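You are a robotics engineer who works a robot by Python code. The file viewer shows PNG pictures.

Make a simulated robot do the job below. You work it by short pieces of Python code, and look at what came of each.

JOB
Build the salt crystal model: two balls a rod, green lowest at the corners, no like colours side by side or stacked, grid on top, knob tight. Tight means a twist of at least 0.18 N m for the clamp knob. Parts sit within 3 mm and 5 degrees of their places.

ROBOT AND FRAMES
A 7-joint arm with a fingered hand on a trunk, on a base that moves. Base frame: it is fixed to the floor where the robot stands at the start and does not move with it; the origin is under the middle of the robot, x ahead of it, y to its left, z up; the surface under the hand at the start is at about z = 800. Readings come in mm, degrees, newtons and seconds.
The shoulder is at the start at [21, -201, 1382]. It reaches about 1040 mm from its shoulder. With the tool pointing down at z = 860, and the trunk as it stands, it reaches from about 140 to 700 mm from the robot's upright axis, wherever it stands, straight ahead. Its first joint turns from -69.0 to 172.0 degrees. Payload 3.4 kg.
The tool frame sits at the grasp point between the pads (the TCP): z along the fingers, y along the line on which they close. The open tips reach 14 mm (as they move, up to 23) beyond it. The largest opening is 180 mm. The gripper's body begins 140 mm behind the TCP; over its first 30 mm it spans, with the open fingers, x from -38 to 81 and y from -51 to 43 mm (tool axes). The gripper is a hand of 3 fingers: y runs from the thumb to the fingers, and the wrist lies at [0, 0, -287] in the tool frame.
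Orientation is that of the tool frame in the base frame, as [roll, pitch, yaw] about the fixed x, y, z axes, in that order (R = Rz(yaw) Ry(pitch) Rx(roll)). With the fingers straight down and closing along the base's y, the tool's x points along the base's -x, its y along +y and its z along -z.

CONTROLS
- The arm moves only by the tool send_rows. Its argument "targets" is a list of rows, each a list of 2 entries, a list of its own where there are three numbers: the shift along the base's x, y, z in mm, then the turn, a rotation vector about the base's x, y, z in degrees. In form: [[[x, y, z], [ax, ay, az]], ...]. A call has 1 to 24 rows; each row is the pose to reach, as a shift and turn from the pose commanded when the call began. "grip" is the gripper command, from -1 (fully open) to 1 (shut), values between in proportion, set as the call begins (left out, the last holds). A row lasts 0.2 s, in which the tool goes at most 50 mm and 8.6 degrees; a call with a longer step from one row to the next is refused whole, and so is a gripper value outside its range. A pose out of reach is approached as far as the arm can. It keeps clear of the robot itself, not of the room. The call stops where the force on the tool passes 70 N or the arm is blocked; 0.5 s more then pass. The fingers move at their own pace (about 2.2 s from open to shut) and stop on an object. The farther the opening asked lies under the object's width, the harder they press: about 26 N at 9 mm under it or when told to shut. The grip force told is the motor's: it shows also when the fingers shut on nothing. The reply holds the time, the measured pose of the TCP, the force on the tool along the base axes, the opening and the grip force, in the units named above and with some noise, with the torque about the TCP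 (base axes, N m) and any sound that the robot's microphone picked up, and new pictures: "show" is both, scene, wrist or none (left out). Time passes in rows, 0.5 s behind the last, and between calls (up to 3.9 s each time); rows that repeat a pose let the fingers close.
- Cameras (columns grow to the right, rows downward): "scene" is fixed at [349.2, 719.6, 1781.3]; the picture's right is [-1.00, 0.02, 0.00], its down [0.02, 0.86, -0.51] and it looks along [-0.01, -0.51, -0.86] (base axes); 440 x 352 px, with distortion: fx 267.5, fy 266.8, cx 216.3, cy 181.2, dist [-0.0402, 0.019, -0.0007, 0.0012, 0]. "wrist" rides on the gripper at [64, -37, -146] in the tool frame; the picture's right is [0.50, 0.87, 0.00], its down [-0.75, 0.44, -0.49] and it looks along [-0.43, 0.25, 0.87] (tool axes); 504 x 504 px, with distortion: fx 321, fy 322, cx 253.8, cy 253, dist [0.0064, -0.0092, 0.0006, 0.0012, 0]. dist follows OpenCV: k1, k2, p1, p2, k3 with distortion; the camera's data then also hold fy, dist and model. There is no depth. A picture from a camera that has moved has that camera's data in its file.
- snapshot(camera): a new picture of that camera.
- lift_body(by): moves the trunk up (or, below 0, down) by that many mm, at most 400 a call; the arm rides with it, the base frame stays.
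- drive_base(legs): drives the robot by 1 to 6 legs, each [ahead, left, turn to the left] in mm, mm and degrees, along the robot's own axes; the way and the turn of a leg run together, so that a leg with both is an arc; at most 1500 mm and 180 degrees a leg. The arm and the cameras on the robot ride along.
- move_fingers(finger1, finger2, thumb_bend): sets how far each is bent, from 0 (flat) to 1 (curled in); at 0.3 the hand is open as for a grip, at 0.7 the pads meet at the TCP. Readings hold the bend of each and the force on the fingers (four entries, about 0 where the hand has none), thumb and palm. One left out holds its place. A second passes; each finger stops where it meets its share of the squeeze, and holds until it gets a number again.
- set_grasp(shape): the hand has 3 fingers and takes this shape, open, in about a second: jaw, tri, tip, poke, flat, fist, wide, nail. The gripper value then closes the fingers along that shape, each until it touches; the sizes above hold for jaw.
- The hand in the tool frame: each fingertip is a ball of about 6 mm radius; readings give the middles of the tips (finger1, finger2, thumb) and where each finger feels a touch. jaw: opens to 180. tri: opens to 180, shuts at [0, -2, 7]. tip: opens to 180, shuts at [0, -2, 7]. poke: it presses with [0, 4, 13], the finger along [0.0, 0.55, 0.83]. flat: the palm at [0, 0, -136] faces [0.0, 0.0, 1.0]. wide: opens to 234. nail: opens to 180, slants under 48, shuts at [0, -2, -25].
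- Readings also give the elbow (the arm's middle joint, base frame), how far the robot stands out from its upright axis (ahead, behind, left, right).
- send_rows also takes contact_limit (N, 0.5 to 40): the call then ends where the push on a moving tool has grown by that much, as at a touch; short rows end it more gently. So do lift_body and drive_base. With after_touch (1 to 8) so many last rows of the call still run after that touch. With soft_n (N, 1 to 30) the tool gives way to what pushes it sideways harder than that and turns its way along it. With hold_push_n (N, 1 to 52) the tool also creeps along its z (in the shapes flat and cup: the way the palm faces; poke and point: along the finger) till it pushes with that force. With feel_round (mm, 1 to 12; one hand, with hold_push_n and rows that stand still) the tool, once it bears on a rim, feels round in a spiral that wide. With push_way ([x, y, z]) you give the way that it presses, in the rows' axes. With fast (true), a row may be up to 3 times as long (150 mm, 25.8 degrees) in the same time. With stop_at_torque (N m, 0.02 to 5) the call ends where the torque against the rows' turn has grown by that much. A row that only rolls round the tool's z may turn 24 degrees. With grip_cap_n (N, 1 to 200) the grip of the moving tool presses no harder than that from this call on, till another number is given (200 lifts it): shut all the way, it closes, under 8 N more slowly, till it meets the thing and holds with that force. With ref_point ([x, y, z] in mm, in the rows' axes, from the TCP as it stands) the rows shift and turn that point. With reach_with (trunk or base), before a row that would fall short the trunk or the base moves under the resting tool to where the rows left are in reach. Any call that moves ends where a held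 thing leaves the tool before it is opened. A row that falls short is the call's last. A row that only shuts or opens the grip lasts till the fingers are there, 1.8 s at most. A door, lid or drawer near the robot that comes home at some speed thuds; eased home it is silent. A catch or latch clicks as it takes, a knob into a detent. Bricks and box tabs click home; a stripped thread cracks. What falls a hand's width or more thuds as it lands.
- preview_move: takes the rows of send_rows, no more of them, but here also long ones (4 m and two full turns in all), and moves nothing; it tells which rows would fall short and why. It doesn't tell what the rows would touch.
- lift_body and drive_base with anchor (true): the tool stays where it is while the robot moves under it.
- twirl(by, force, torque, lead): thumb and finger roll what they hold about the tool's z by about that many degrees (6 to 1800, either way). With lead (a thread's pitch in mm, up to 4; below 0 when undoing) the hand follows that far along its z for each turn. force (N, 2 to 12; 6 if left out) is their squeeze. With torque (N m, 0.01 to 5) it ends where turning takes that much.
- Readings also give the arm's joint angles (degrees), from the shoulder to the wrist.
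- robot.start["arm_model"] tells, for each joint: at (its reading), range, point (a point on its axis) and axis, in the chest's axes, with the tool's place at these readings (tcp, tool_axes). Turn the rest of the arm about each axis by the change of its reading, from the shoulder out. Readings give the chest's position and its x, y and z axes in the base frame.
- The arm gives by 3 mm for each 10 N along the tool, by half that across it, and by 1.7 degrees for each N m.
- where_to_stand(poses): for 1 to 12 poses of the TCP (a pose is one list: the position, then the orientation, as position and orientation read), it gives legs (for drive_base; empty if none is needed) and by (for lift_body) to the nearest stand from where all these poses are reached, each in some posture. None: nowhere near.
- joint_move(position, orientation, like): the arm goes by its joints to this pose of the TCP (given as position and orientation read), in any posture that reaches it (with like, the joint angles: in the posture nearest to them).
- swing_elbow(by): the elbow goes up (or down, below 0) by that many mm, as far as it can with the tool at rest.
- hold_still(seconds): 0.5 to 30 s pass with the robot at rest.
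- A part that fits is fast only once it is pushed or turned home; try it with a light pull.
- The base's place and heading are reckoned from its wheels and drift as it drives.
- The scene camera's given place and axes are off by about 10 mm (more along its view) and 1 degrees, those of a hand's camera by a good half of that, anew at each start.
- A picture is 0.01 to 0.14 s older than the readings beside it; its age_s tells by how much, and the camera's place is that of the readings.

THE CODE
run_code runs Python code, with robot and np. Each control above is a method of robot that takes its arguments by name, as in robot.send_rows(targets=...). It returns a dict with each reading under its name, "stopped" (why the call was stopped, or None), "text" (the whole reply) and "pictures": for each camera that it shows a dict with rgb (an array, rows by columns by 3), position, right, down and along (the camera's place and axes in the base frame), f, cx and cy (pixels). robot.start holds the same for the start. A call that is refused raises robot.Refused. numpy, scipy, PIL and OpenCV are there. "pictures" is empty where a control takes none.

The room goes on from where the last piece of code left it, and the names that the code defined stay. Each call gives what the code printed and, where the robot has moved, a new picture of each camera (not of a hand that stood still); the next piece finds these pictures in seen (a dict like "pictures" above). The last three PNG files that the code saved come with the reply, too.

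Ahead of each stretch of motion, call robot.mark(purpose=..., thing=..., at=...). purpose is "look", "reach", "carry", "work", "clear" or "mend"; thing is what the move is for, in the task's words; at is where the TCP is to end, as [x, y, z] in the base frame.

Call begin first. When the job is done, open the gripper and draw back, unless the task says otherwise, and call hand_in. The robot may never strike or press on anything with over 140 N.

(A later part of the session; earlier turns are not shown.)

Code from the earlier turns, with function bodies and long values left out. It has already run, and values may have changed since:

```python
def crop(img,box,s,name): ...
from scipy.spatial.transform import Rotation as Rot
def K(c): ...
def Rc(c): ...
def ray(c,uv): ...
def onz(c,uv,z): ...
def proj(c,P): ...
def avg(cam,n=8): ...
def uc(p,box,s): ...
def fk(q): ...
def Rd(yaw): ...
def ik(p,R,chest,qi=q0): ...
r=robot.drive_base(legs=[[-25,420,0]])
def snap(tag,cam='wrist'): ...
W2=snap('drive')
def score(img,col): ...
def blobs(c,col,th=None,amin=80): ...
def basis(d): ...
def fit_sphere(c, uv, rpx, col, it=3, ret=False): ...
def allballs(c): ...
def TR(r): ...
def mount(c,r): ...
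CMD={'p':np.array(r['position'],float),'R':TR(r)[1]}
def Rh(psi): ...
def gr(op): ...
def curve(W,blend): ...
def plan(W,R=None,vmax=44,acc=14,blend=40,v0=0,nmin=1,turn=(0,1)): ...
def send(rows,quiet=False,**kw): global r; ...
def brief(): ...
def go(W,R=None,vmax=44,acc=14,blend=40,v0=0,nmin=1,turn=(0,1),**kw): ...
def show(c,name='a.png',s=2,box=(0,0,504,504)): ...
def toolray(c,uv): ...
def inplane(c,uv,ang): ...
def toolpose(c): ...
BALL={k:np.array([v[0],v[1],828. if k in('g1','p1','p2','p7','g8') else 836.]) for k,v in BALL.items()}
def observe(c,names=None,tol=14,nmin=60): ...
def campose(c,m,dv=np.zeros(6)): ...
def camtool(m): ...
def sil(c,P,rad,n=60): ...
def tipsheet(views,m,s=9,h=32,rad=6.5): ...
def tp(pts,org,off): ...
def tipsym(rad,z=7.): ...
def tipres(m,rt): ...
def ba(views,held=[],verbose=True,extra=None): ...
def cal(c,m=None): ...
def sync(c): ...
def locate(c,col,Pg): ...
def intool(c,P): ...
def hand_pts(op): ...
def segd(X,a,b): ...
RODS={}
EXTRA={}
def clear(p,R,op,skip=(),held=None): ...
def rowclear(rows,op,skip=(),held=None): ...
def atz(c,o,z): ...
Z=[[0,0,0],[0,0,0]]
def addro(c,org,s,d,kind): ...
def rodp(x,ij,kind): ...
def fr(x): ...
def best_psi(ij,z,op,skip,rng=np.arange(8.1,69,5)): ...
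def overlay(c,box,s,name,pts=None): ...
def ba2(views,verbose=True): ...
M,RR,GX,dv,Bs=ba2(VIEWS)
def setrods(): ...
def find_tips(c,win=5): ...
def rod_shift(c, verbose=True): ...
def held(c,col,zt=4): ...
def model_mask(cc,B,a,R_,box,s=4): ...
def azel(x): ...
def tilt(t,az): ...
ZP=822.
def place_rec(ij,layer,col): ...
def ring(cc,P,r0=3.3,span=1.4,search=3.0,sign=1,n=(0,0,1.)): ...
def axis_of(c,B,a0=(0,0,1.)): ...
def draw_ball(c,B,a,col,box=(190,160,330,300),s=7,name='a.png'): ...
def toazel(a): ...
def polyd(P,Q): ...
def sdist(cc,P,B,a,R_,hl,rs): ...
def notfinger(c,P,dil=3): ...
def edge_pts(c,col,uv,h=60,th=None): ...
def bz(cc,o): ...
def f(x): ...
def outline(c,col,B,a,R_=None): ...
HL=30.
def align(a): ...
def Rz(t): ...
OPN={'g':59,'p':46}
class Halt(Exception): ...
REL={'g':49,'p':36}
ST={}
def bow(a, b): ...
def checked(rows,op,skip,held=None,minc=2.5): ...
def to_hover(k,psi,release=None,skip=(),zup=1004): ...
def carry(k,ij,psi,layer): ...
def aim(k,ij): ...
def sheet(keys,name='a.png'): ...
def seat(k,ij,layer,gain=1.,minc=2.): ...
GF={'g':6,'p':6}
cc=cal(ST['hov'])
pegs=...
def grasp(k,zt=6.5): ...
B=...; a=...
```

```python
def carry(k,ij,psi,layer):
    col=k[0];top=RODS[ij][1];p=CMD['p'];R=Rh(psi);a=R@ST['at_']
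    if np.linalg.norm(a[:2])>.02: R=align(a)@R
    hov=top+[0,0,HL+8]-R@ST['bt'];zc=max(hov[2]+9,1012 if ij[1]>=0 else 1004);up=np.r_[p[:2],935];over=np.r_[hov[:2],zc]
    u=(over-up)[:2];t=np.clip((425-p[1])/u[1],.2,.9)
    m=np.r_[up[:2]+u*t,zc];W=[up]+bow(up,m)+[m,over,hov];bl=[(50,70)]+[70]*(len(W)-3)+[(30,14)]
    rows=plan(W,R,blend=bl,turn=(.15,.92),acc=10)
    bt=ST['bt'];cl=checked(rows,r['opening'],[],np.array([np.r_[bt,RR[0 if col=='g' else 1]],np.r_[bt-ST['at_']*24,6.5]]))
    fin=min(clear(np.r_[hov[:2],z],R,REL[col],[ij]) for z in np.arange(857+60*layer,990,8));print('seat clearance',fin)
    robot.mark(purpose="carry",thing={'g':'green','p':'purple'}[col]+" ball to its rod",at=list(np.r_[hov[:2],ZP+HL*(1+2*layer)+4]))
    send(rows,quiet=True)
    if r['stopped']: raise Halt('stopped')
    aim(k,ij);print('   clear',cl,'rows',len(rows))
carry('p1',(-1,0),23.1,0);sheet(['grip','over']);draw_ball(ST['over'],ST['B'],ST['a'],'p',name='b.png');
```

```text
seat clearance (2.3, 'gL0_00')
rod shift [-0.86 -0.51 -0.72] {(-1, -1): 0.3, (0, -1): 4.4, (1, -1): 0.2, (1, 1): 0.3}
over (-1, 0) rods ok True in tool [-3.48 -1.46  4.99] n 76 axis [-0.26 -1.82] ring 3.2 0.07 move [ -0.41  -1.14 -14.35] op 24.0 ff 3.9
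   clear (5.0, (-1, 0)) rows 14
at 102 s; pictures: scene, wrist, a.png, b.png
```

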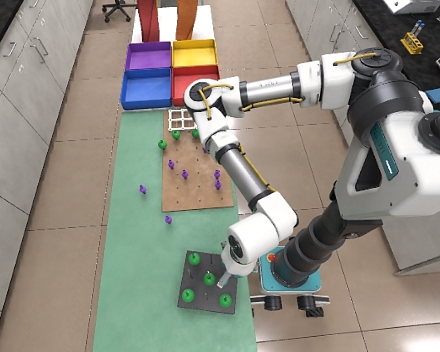

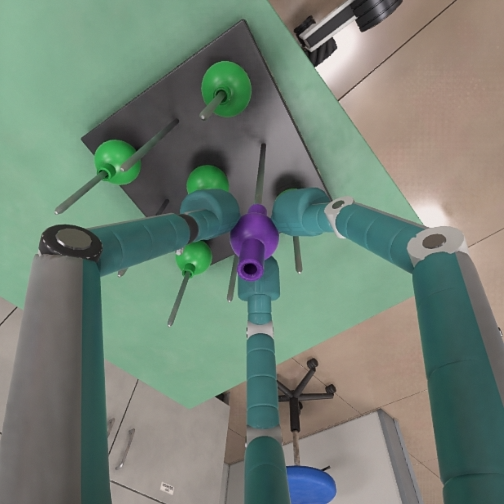

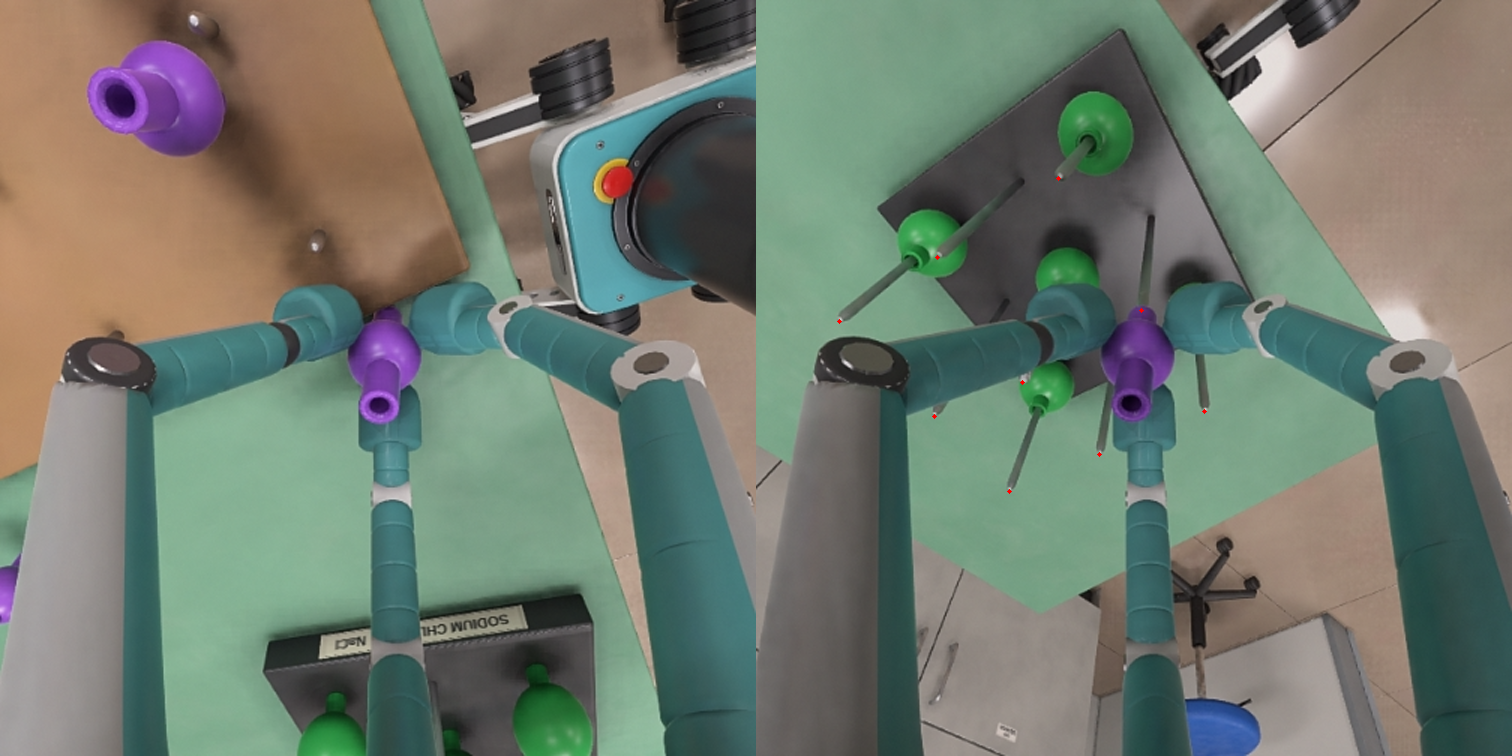

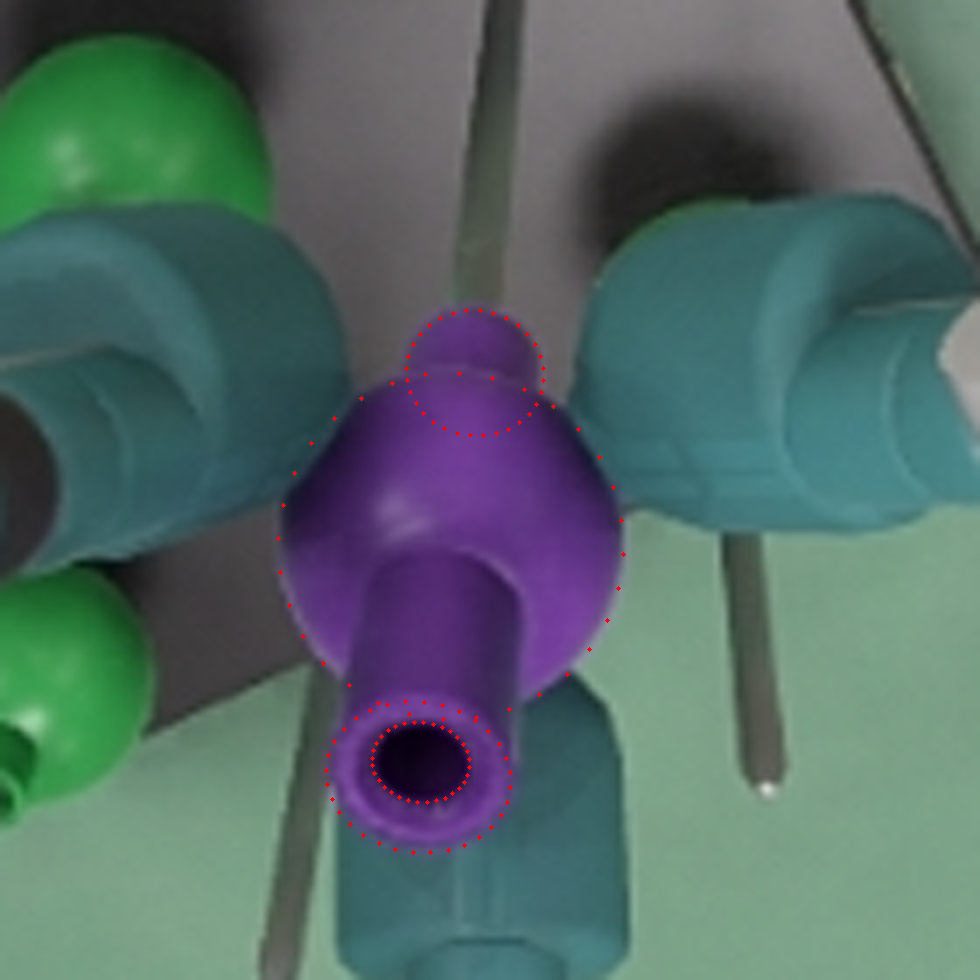

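```python
print(r['finger forces'],r['fingertips'],r['bend'],r.get('touch'),r['orientation'])
seat('p1',(-1,0),0,gain=.6);overlay(ST['down'],(0,0,504,504),2,'a.png')
print(r['finger forces'],r['fingertips'],r['bend'],r.get('touch'),r['orientation'])
print([(op,clear(CMD['p'],CMD['R'],op,[ST['placed'],(-1,0)])) for op in (34,38,42)])
```

```text
[3.4, 3.7, 0.1, 0.1, 3.5, 0.0] [[11.8, 5.9, 7.3], [-15.0, 7.0, 6.9], [-0.2, -19.1, 6.9]] [0.67, 0.65, 0.64] [[7.7, 3.7, 7.9], [-11.9, 4.7, 5.5], [0.2, -14.1, 6.1]] [-179.0, 5.6, -156.7]
thread F [-0.2, 0.8, 0.0] [309.5, 563.9, 968.6] clear (6.0, 'gL0_00')
down F [0.8, 0.6, -0.1] [310.8, 563.8, 859.4] [308.67 563.64 859.71] op 24.5
[2.7, 4.2, 0.1, 0.1, 3.6, 0.1] [[11.5, 6.4, 7.2], [-16.0, 7.9, 5.9], [-1.2, -18.9, 7.1]] [0.67, 0.65, 0.64] [[7.5, 3.6, 6.2], [-12.6, 5.7, 5.8], [0.4, -13.9, 6.1]] [-177.8, 4.9, -156.6]
[(34, (5.2, 'gL0_00')), (38, (4.0, 'gL0_00')), (42, (3.0, 'gL0_00'))]
at 106 s; pictures: scene, wrist, a.png
```

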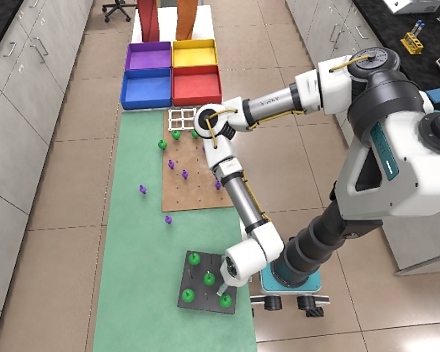

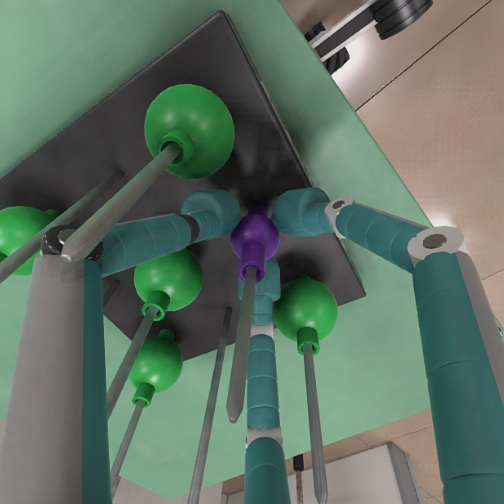

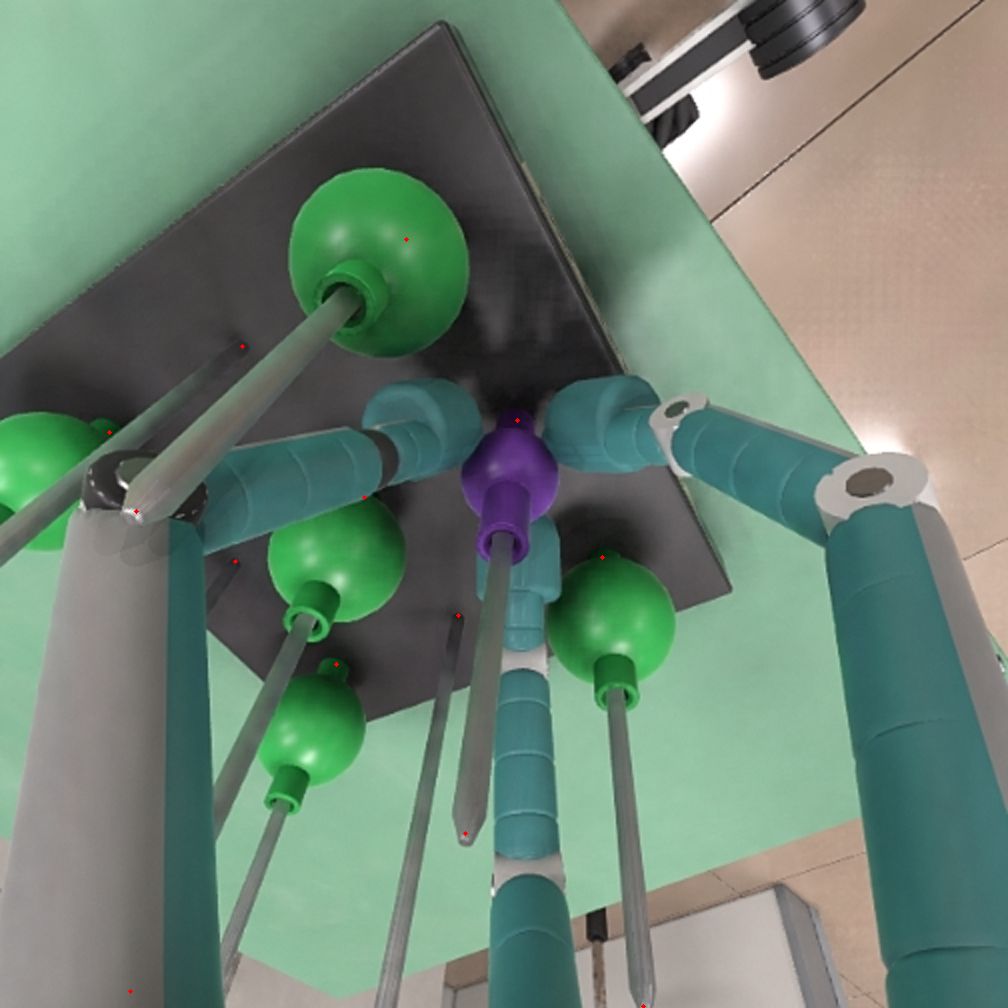

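```python
REL['p']=38
to_hover('p2',75,release=38,skip=[ST['placed']],zup=1012)
grasp('p2');carry('p2',(1,0),83.1,0);sheet(['grip','over']);draw_ball(ST['over'],ST['B'],ST['a'],'p',name='b.png');
```

```text
hover p2 clear (4.6, 'gL0_00') rows 16 B [530.58 335.85 828.07] at z [530.7  335.48 829.14] prev [532.82 336.12 829.14] n 93 rms 0.17 axis [-0.25  0.32]
at p2 clear (46.3, 'peg20') in tool [0.67 0.63 7.62] n 89 rms 0.19 F [0.0, -0.7, 0.2]
grip p2 op 25.7 ff 6.2 touch [[11.2, 5.2, 5.5], [-10.5, 5.1, 6.2], [-0.6, -14.6, 5.0]] in tool [-0.23 -0.87  6.78] n 74 axis [0.53 2.07] ring 3.2 0.04 F [0.0, -0.5, 0.5]
seat clearance (4.6, 'gL0_20')
rod shift [-0.29 -0.5  -0.29] {(0, -1): 0.1, (1, -1): 0.2, (-1, 0): 0.1, (-1, 1): 0.3, (0, 1): 0.1, (1, 1): 0.2}
over (1, 0) rods ok True in tool [ 0.06 -1.3   6.08] n 74 axis [ 1.41 -0.48] ring 3.2 0.04 move [  1.03  -0.35 -13.26] op 25.1 ff 5.6
   clear (5.0, (1, 0)) rows 13
at 118 s; pictures: scene, wrist, a.png, b.png
```

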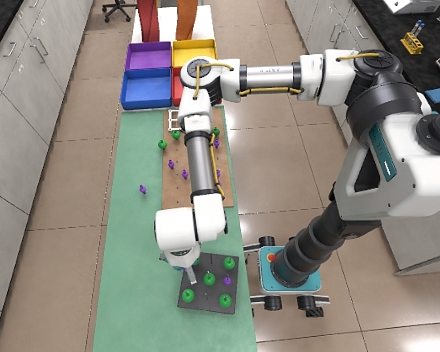

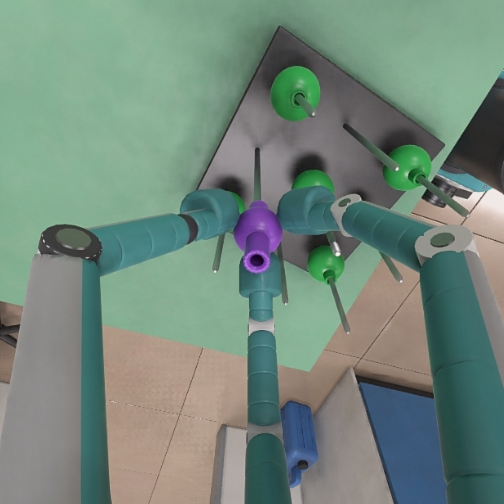

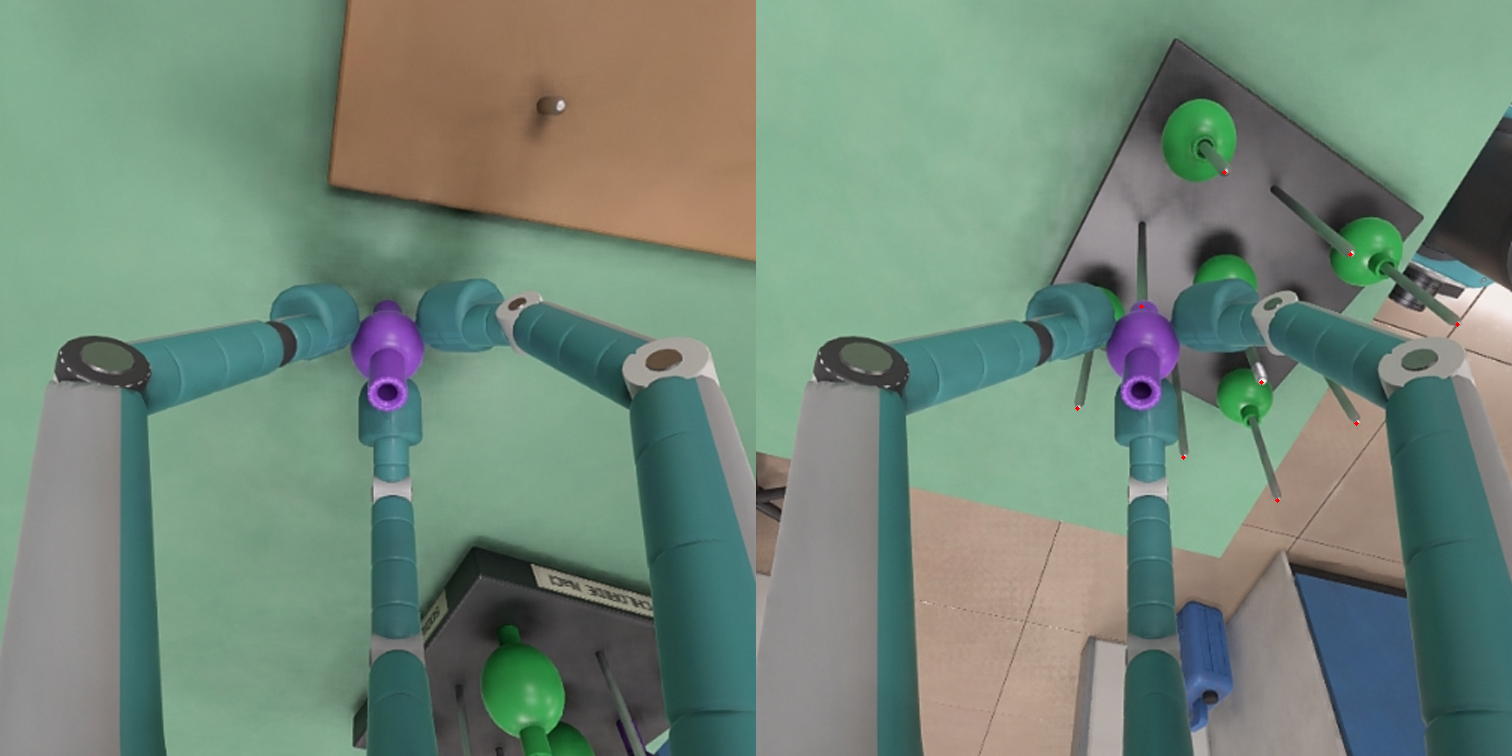

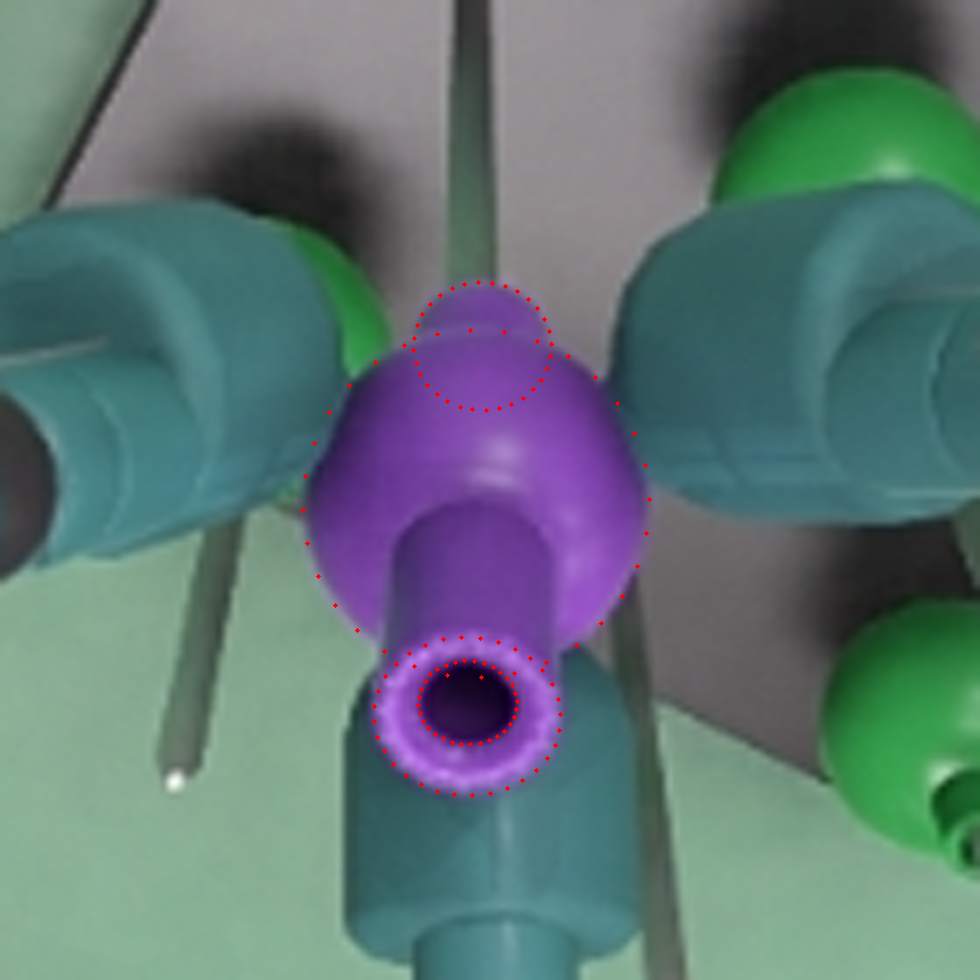

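```python
def pick_psi(k,want,good=10):
    L=[(min(clear(BALL[k]+[0,0,z],Rh(ps),OPN[k[0]],[k])[0] for z in (6,20,40)),ps) for ps in np.arange(-20,101,5.)]
    ok=[x for x in L if x[0]>=min(good,max(L)[0]-1)];b=min(ok,key=lambda x:abs(x[1]-want));print('pick psi',k,b);return b[1]
def cycle(k,ij,psi,layer,zup=1008):
    prev=ST['placed']
    to_hover(k,pick_psi(k,(psi*2+ST.get('ppsi',psi))/3),release=REL[prev[0]],skip=[prev],zup=zup)
    grasp(k);carry(k,ij,psi,layer);ST['ppsi']=psi
    sheet(['hov','over']);draw_ball(ST['over'],ST['B'],ST['a'],k[0],s=4,name='b.png')
seat('p2',(1,0),0,gain=.6);ST['ppsi']=83
cycle('p3',(0,1),53.1,0)
```

```text
thread F [-1.2, 0.8, 1.1] [432.2, 549.8, 966.7] clear (8.1, 'gL0_20')
down F [-0.9, 0.2, -0.4] [431.2, 550.2, 860.6] [431.31 550.25 860.96] op 25.2
pick psi p3 (10.9, np.float64(60.0))
hover p3 clear (6.3, 'gL0_22') rows 17 B [340.48 186.31 837.75] at z [340.46 186.65 836.84] prev [340.98 187.13 836.84] n 97 rms 0.19 axis [-0.34  0.46]
at p3 clear (11.3, 'peg01') in tool [0.16 0.03 5.36] n 88 rms 0.09 F [-0.5, -0.3, 0.1]
grip p3 op 20.6 ff 6.0 touch [[11.5, 8.3, 6.3], [-11.0, 6.3, 5.8], [-0.4, -7.5, 5.3]] in tool [-0.07  4.92  3.91] n 86 axis [-10.51   5.58] ring 3.0 0.13 F [0.5, 1.2, -0.6]
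Traceback (most recent call last):
  File "code54", line 11, in <module>
    cycle('p3',(0,1),53.1,0)
    ~~~~~^^^^^^^^^^^^^^^^^^^
  File "code54", line 8, in cycle
    grasp(k);carry(k,ij,psi,layer);ST['ppsi']=psi
    ~~~~~^^^
  File "code50", line 18, in grasp
    if abs(r['opening']-{'g':35.5,'p':22}[col])>4 or np.linalg.norm(a[:2])>.12: raise Halt('grip not as expected')
                                                                                ^^^^^^^^^^^^^^^^^^^^^^^^^^^^^^^^^^
Halt: grip not as expected
at 130 s; pictures: scene, wrist
```

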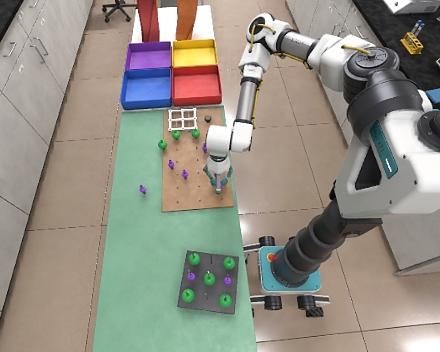

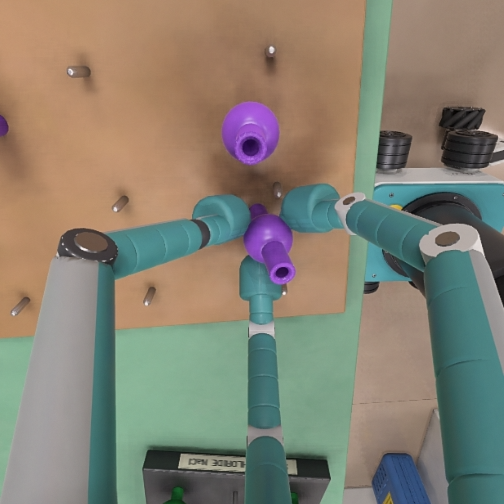

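```python
c=ST['grip'];B,a,o,r0,e=held(c,'p');a,r0,e=axis_of(c,B,a);a2,bi,e2=outline(c,'p',B,a);print(toazel(a),toazel(a2),bi,e2,r0,e)
draw_ball(c,B,a,'p',name='b.png');ST['at_']=CMD['R'].T@a
print(r['finger forces'],r['fingertips'],r['bend'])
BALL.pop('p3',None)
for ij in [(0,1),(0,-1)]:
    out=[]
    for ps in np.arange(-27,84,10.):
        R=Rh(ps);R=align(R@ST['at_'])@R
        out.append((int(ps),min(clear(np.r_[RODS[ij][0][:2],z]-R@ST['bt'],R,40,[ij])[0] for z in np.arange(854,990,8))))
    print(ij,out)
```

```text
[ 12.04 152.63] [ 11.44 155.33] 0.11454765987496174 0.12500158200561096 3.145935924742819 0.04843522929844496
[5.0, 5.6, 0.0, 0.1, 5.2, 0.0] [[15.8, 8.9, 7.4], [-14.4, 9.6, 6.6], [0.3, -11.9, 6.6]] [0.65, 0.65, 0.67]
(0, 1) [(-27, -6.2), (-17, -11.7), (-7, -14.0), (3, -11.8), (13, -6.4), (23, 0.2), (33, -4.0), (43, -3.8), (53, 0.7), (63, -6.2), (73, -11.7), (83, -14.0)]
(0, -1) [(-27, -1.2), (-17, -7.7), (-7, -1.0), (3, -7.0), (13, -1.3), (23, 0.2), (33, 2.8), (43, 2.8), (53, 0.1), (63, -6.2), (73, -11.7), (83, -14.0)]
at 130 s; pictures: b.png
```

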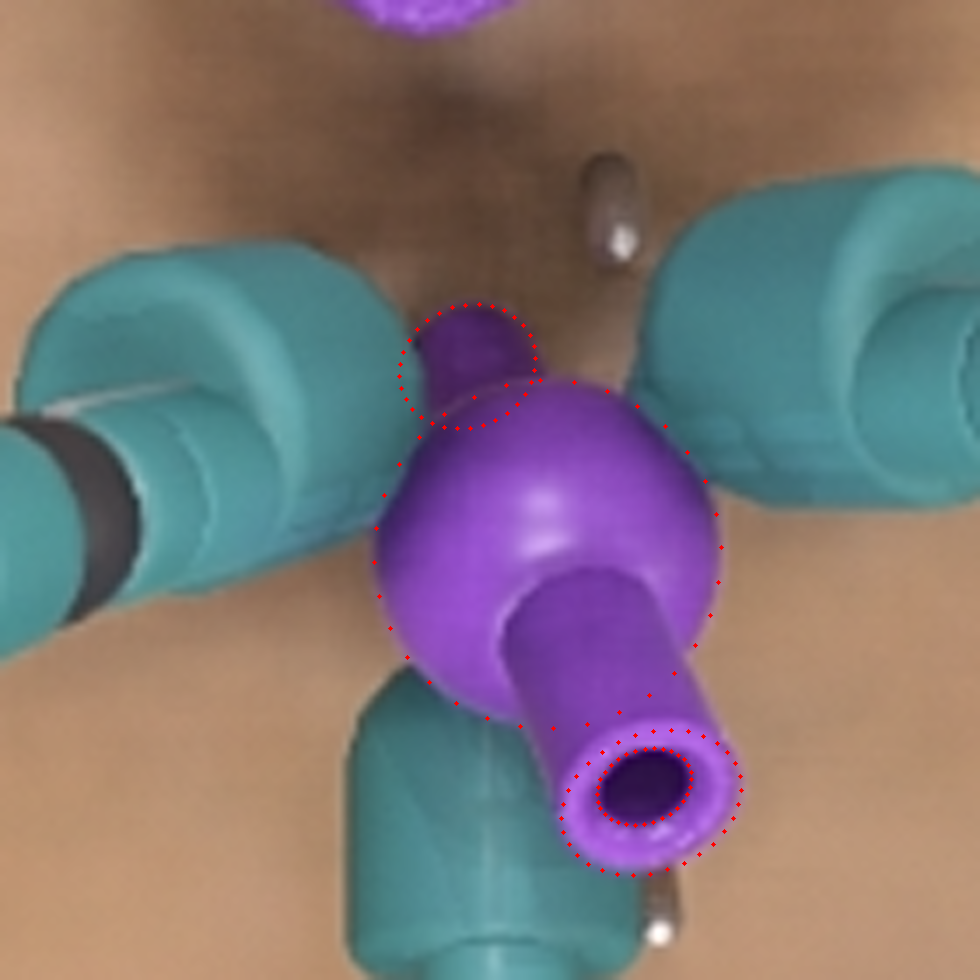

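```python
def held(c,col,zt=4):
    p,R=toolpose(c);bt=ST.get('bt_hint');B,o=locate(c,col,p+R@(np.array([0,0,zt]) if bt is None else bt))
    a0=R@ST.get('at_hint',np.array([0,0,-1.]))
    a,r0,e=axis_of(c,B,a0);a,r0,e=axis_of(c,B,a)
    return B,a,o,r0,e
ST['bt_hint']=ST['bt'];ST['at_hint']=ST['at_']
carry('p3',(0,-1),-6.9,0);ST['ppsi']=-6.9
sheet(['grip','over']);draw_ball(ST['over'],ST['B'],ST['a'],'p',s=5,name='b.png');print(r['finger forces'],r['orientation'])
```

```text
seat clearance (-0.7, (1, -1))
rod shift [-0.25 -0.65  0.12] {(-1, -1): 0.3, (0, -1): 0.9, (1, -1): 0.2, (-1, 0): 0.1, (-1, 1): 0.1}
over (0, -1) rods ok True in tool [-0.63  4.81  3.96] n 85 axis [ 0.58 -2.07] ring 3.1 0.02 move [ -0.21  -1.21 -14.84] op 18.6 ff 5.9
   clear (5.0, (0, -1)) rows 15
[5.4, 5.2, 0.0, 0.0, 4.2, 0.0] [167.8, -0.6, 173.1]
at 134 s; pictures: scene, wrist, a.png, b.png
```

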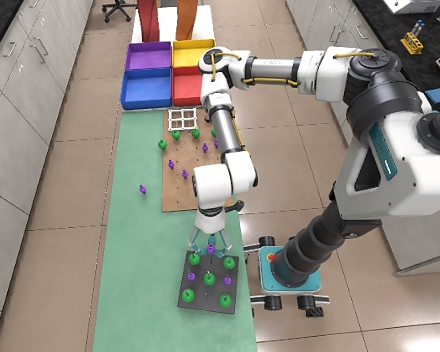

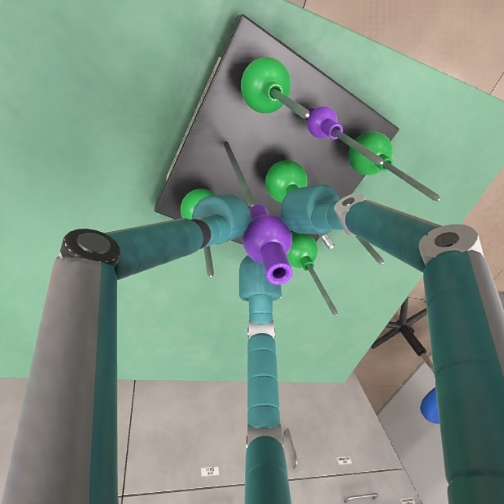

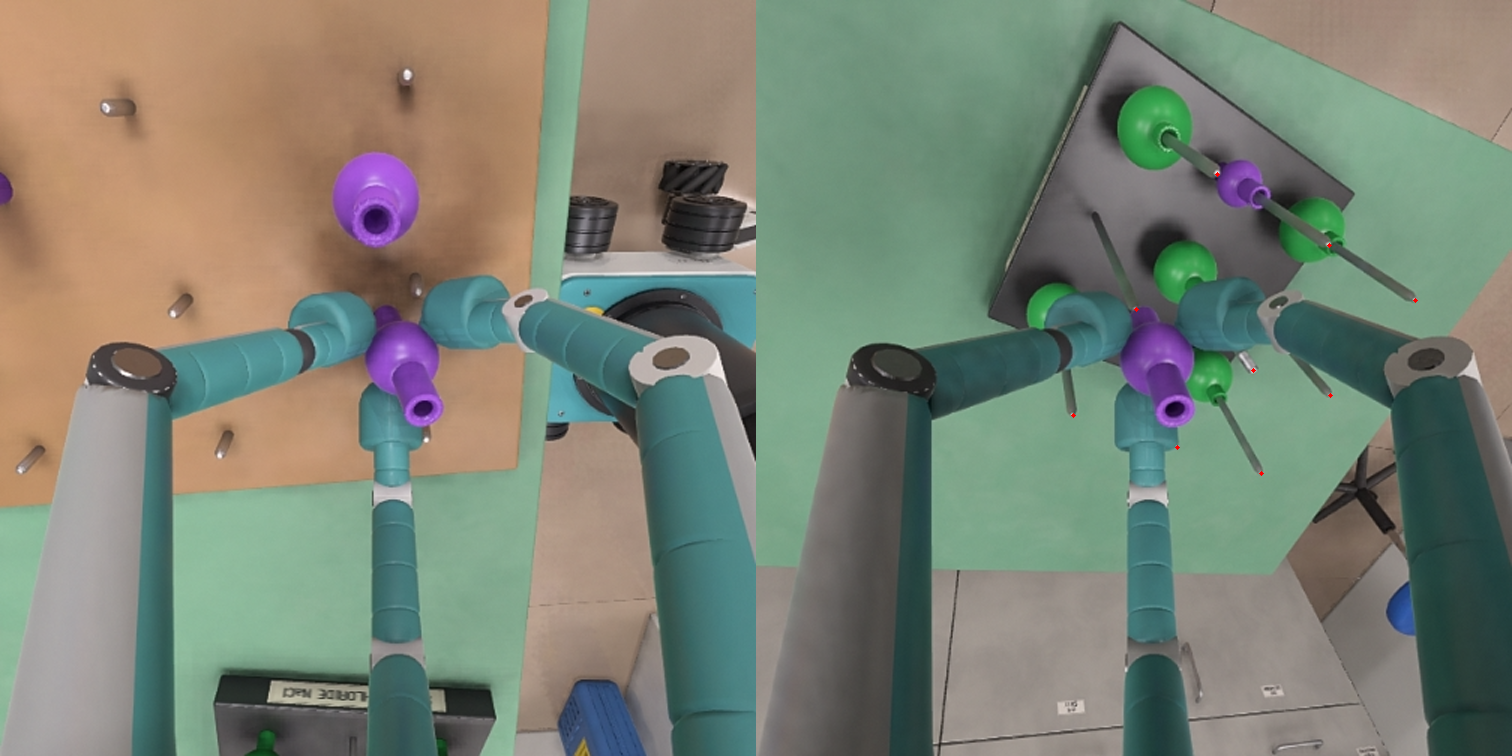

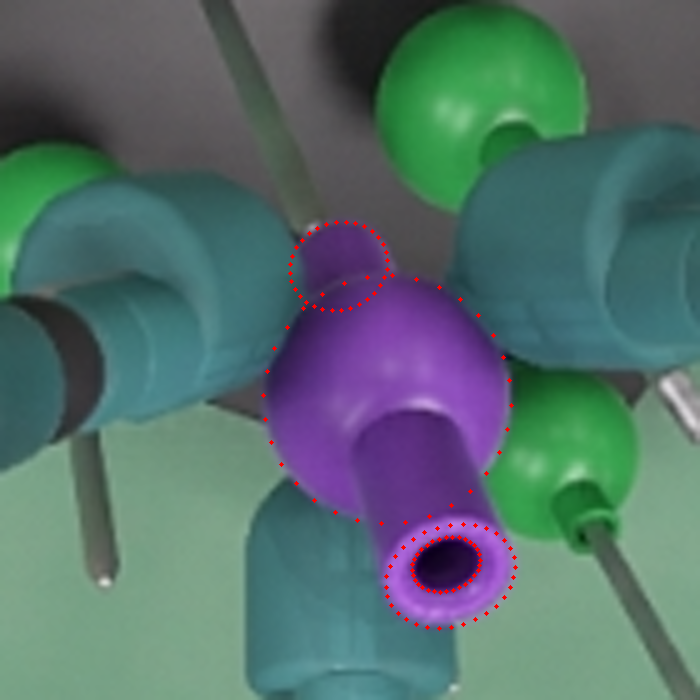

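```python
ij=(0,-1);B=ST['B'];a=ST['a'];bt=intool(ST['over'],B);top=RODS[ij][1]+ST['sh'];R1=align(a)@CMD['R']
rvf=Rot.from_matrix(Rh(-6.9)@R1.T).as_rotvec(degrees=True);print(rvf)
for fr_ in (0,.3,.5,.7,1):
    R=Rot.from_rotvec(rvf*fr_,degrees=True).as_matrix()@R1
    print(fr_,[min(clear(np.r_[top[:2],z]-R@bt,R,op,[ij]) for z in np.arange(854,990,6)) for op in (24,42)])
def rows_ball(path,bt):
    return [[(np.array(Bp)-R@bt-CMD['p']).tolist(),Rot.from_matrix(R@CMD['R'].T).as_rotvec(degrees=True).tolist()] for Bp,R in path]
z0=B[2]
rows=rows_ball([(np.r_[top[:2],z0-z],R1) for z in range(4,33,4)],bt)
send(rows,contact_limit=4,grip_cap_n=4)
if not r['stopped']:
    zs=z0-32-np.cumsum([5,10,12,12,12,12,12,12,10,6,3])/106*(z0-32-ST['sh'][2]-853.5)
    path=[(np.r_[top[:2],z],Rot.from_rotvec(rvf*.5*np.clip((930-z)/45,0,1),degrees=True).as_matrix()@R1) for z in zs]
    rows=rows_ball(path,bt);print(zs,rowclear(rows,24,[ij]))
    send(rows);print(r['wrist_torque'],r['finger forces'])
    c=snap('down_p3');ST['down']=c;sync(c);ST['placed']=place_rec(ij,0,'p');overlay(c,(0,0,504,504),2,'a.png')
    print([(op,clear(CMD['p'],CMD['R'],op,[ST['placed'],ij])) for op in (34,38,42)])
ST.pop('bt_hint');ST.pop('at_hint');
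```

```text
[-10.05   1.42  -0.07]
0 [(1.3, (-1, -1)), (0.0, (-1, -1))]
0.3 [(4.4, (-1, -1)), (1.2, 'gL0_00')]
0.5 [(6.6, 'gL0_00'), (1.2, 'gL0_00')]
0.7 [(6.6, 'gL0_00'), (1.2, 'gL0_00')]
1 [(6.6, 'gL0_00'), (1.1, 'gL0_00')]
t 136.0 pos [364.9, 491.1, 962.6] cmd [363.27 490.93 962.69] ori [169.9, 0.2, 173.0] F [0.7, 0.8, 0.6] op 18.6 ff 4.1 {'touch': [[12.0, 8.9, 6.5], [-11.7, 7.5, 5.7], [0.0, -8.1, 6.2]], "joints allow a turn about the tool's z of": [170.0, -210.0]}
[954.64 944.64 932.64 920.64 908.63 896.63 884.63 872.62 862.62 856.62 853.62] (6.4, 'gL0_00')
t 138.5 pos [364.7, 491.1, 856.5] cmd [363.31 491.22 857.14] ori [175.0, 0.3, 173.2] F [1.2, 0.8, 0.5] op 18.3 ff 4.5 {'touch': [[11.1, 8.8, 5.5], [-12.3, 7.6, 6.2], [0.8, -8.4, 6.7]], "joints allow a turn about the tool's z of": [210.0, -210.0]}
[0.05, -0.03, -0.04] [3.7, 3.7, 0.0, 0.0, 2.9, 0.1]
[(34, (2.9, 'gL0_00')), (38, (1.8, 'gL0_00')), (42, (0.8, 'gL0_00'))]
at 138 s; pictures: scene, wrist, a.png
```

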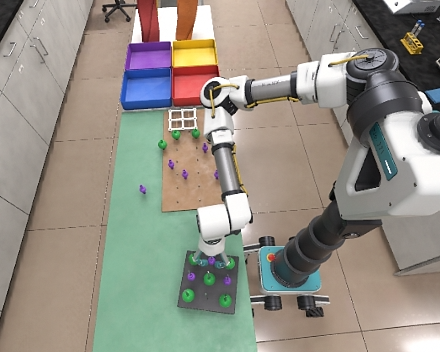

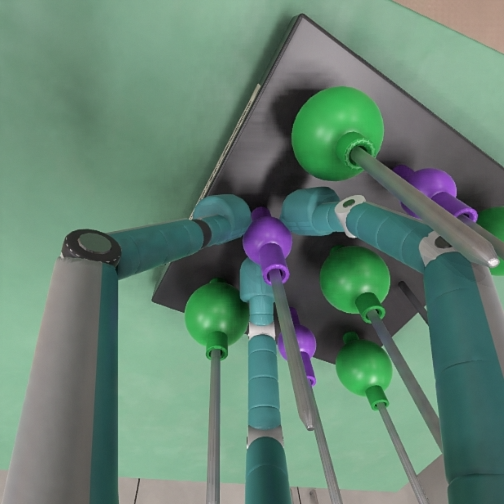

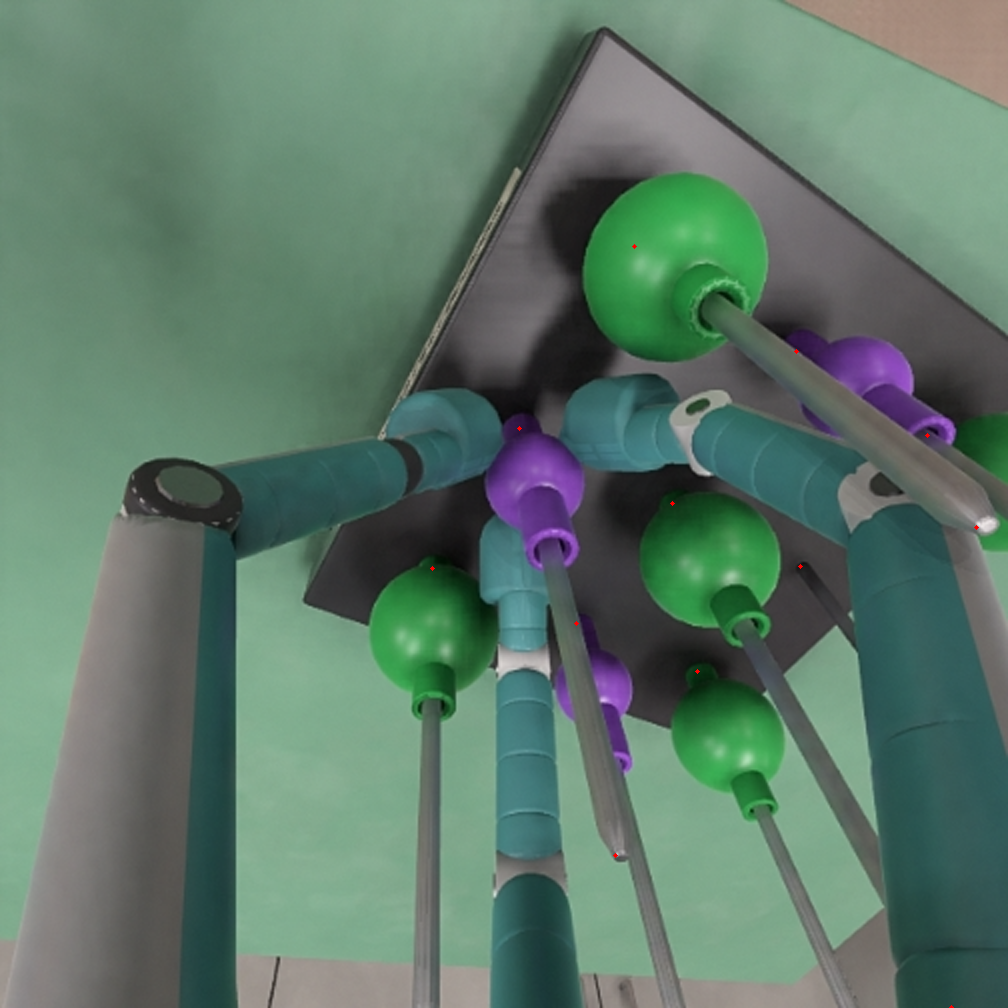

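```python
CL={'g':34,'p':21};GF={'g':8,'p':8}
def grasp(k,zt=6.5):
    col=k[0];g=BALL[k];tgt=g+[0,0,zt]
    rows=plan([tgt+[0,0,30],tgt],Rh(ST['psi']),acc=5,vmax=15,blend=15,turn=(0,.6));cl=checked(rows,OPN[col],[k],minc=1.5)
    send(rows,quiet=True,grip=gr(OPN[col]))
    if r['stopped']: raise Halt('stopped')
    c=snap('at_'+k);ST['at']=c;sync(c);B,o=locate(c,col,g)
    if o is None: raise Halt('ball not found')
    B=atz(c,o,g[2]+(B[2]-g[2])*.5);bt=intool(c,B);print('at',k,'clear',cl,'in tool',bt,'n',o['n'],'rms %.2f'%o['rms'],'F',r['contact_force'])
    if np.linalg.norm(bt[:2])>4 or o['n']<50 or abs(bt[2]-zt)>3.5: raise Halt('ball not as expected')
    if np.linalg.norm(bt[:2])>1.5:
        d=CMD['R']@(bt-[0,0,zt]);print('correct',d);send([[d.tolist(),[0,0,0]]],quiet=True)
    send([Z],grip=gr(CL[col]),grip_cap_n=GF[col],quiet=True)
    c=snap('grip_'+k);ST['grip']=c;sync(c);B,a,o,r0,e=held(c,col)
    ST['bt']=intool(c,B);ST['at_']=CMD['R'].T@a
    print('grip',k,'op',r['opening'],'ff',r['finger_force'],r['finger forces'],'touch',r.get('touch'),'in tool',ST['bt'],'n',o['n'],'axis',a[:2]*57.3,'ring %.1f %.2f'%(r0,e),'F',r['contact_force'])
    BALL.pop(k)
    if abs(r['opening']-{'g':36.5,'p':23}[col])>4 or np.linalg.norm(a[:2])>.12 or r['finger_force']<2.5: raise Halt('grip not as expected')
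to_hover('p4',pick_psi('p4',35),release=34,skip=[ST['placed']],zup=1004)
grasp('p4');sheet(['at','grip'])
```

```text
pick psi p4 (21.3, np.float64(35.0))
hover p4 clear (3.5, 'gL0_00') rows 16 B [345.4  137.15 837.27] at z [345.42 137.22 837.08] prev [345.28 137.07 837.08] n 93 rms 0.18 axis [0.29 0.27]
at p4 clear (21.7, 'peg01') in tool [-0.21  0.13  5.66] n 89 rms 0.15 F [0.2, 0.8, 0.5]
grip p4 op 24.6 ff 7.4 [5.9, 5.9, 0.0, 0.0, 5.6, 0.0] touch [[11.6, 6.8, 6.3], [-10.5, 7.5, 6.6], [0.5, -12.1, 5.2]] in tool [-0.82  1.93  6.29] n 67 axis [-2.13  1.93] ring 3.2 0.05 F [-0.1, 0.0, -0.7]
at 147 s; pictures: scene, wrist, a.png
```

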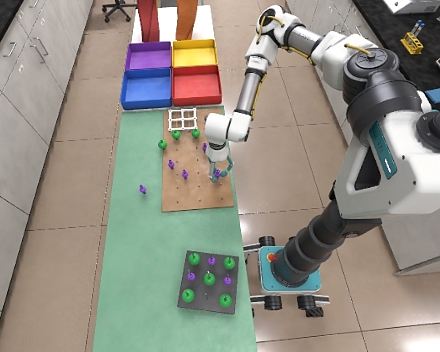

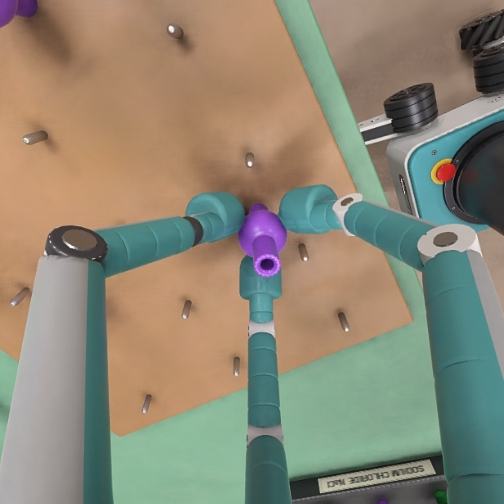

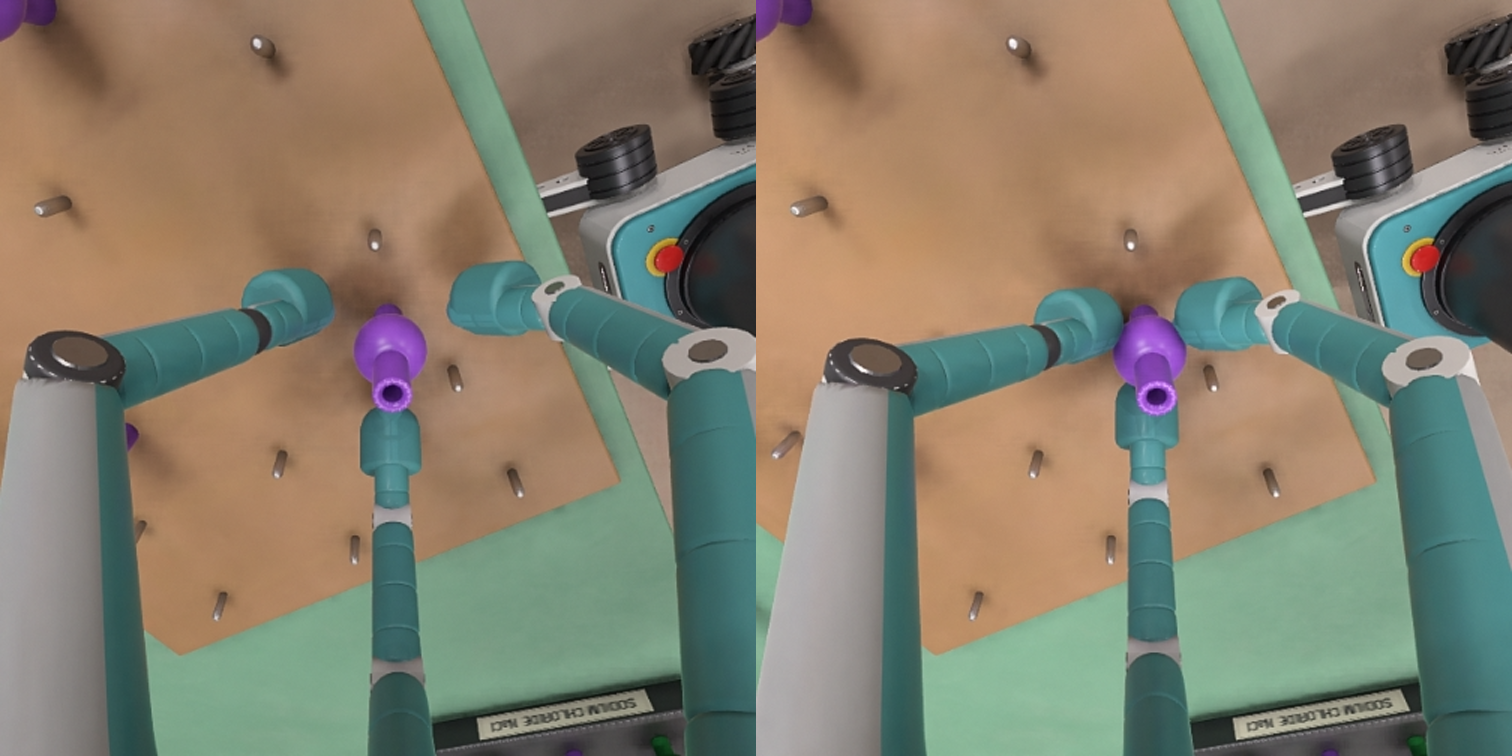

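```python
REL['p']=36
carry('p4',(0,1),53.1,0);ST['ppsi']=53.1
sheet(['grip','over']);draw_ball(ST['over'],ST['B'],ST['a'],'p',s=4,name='b.png');
```

```text
seat clearance (4.5, 'gL0_22')
rod shift [-0.24  0.32 -0.31] {(-1, 0): 0.3, (1, 0): 0.2, (1, 1): 0.1}
over (0, 1) rods ok True in tool [-1.33  2.    6.81] n 70 axis [ 1.23 -0.31] ring 3.2 0.06 move [  0.26  -1.07 -15.02] op 23.5 ff 6.8
   clear (5.0, (0, 1)) rows 18
at 151 s; pictures: scene, wrist, a.png, b.png
```

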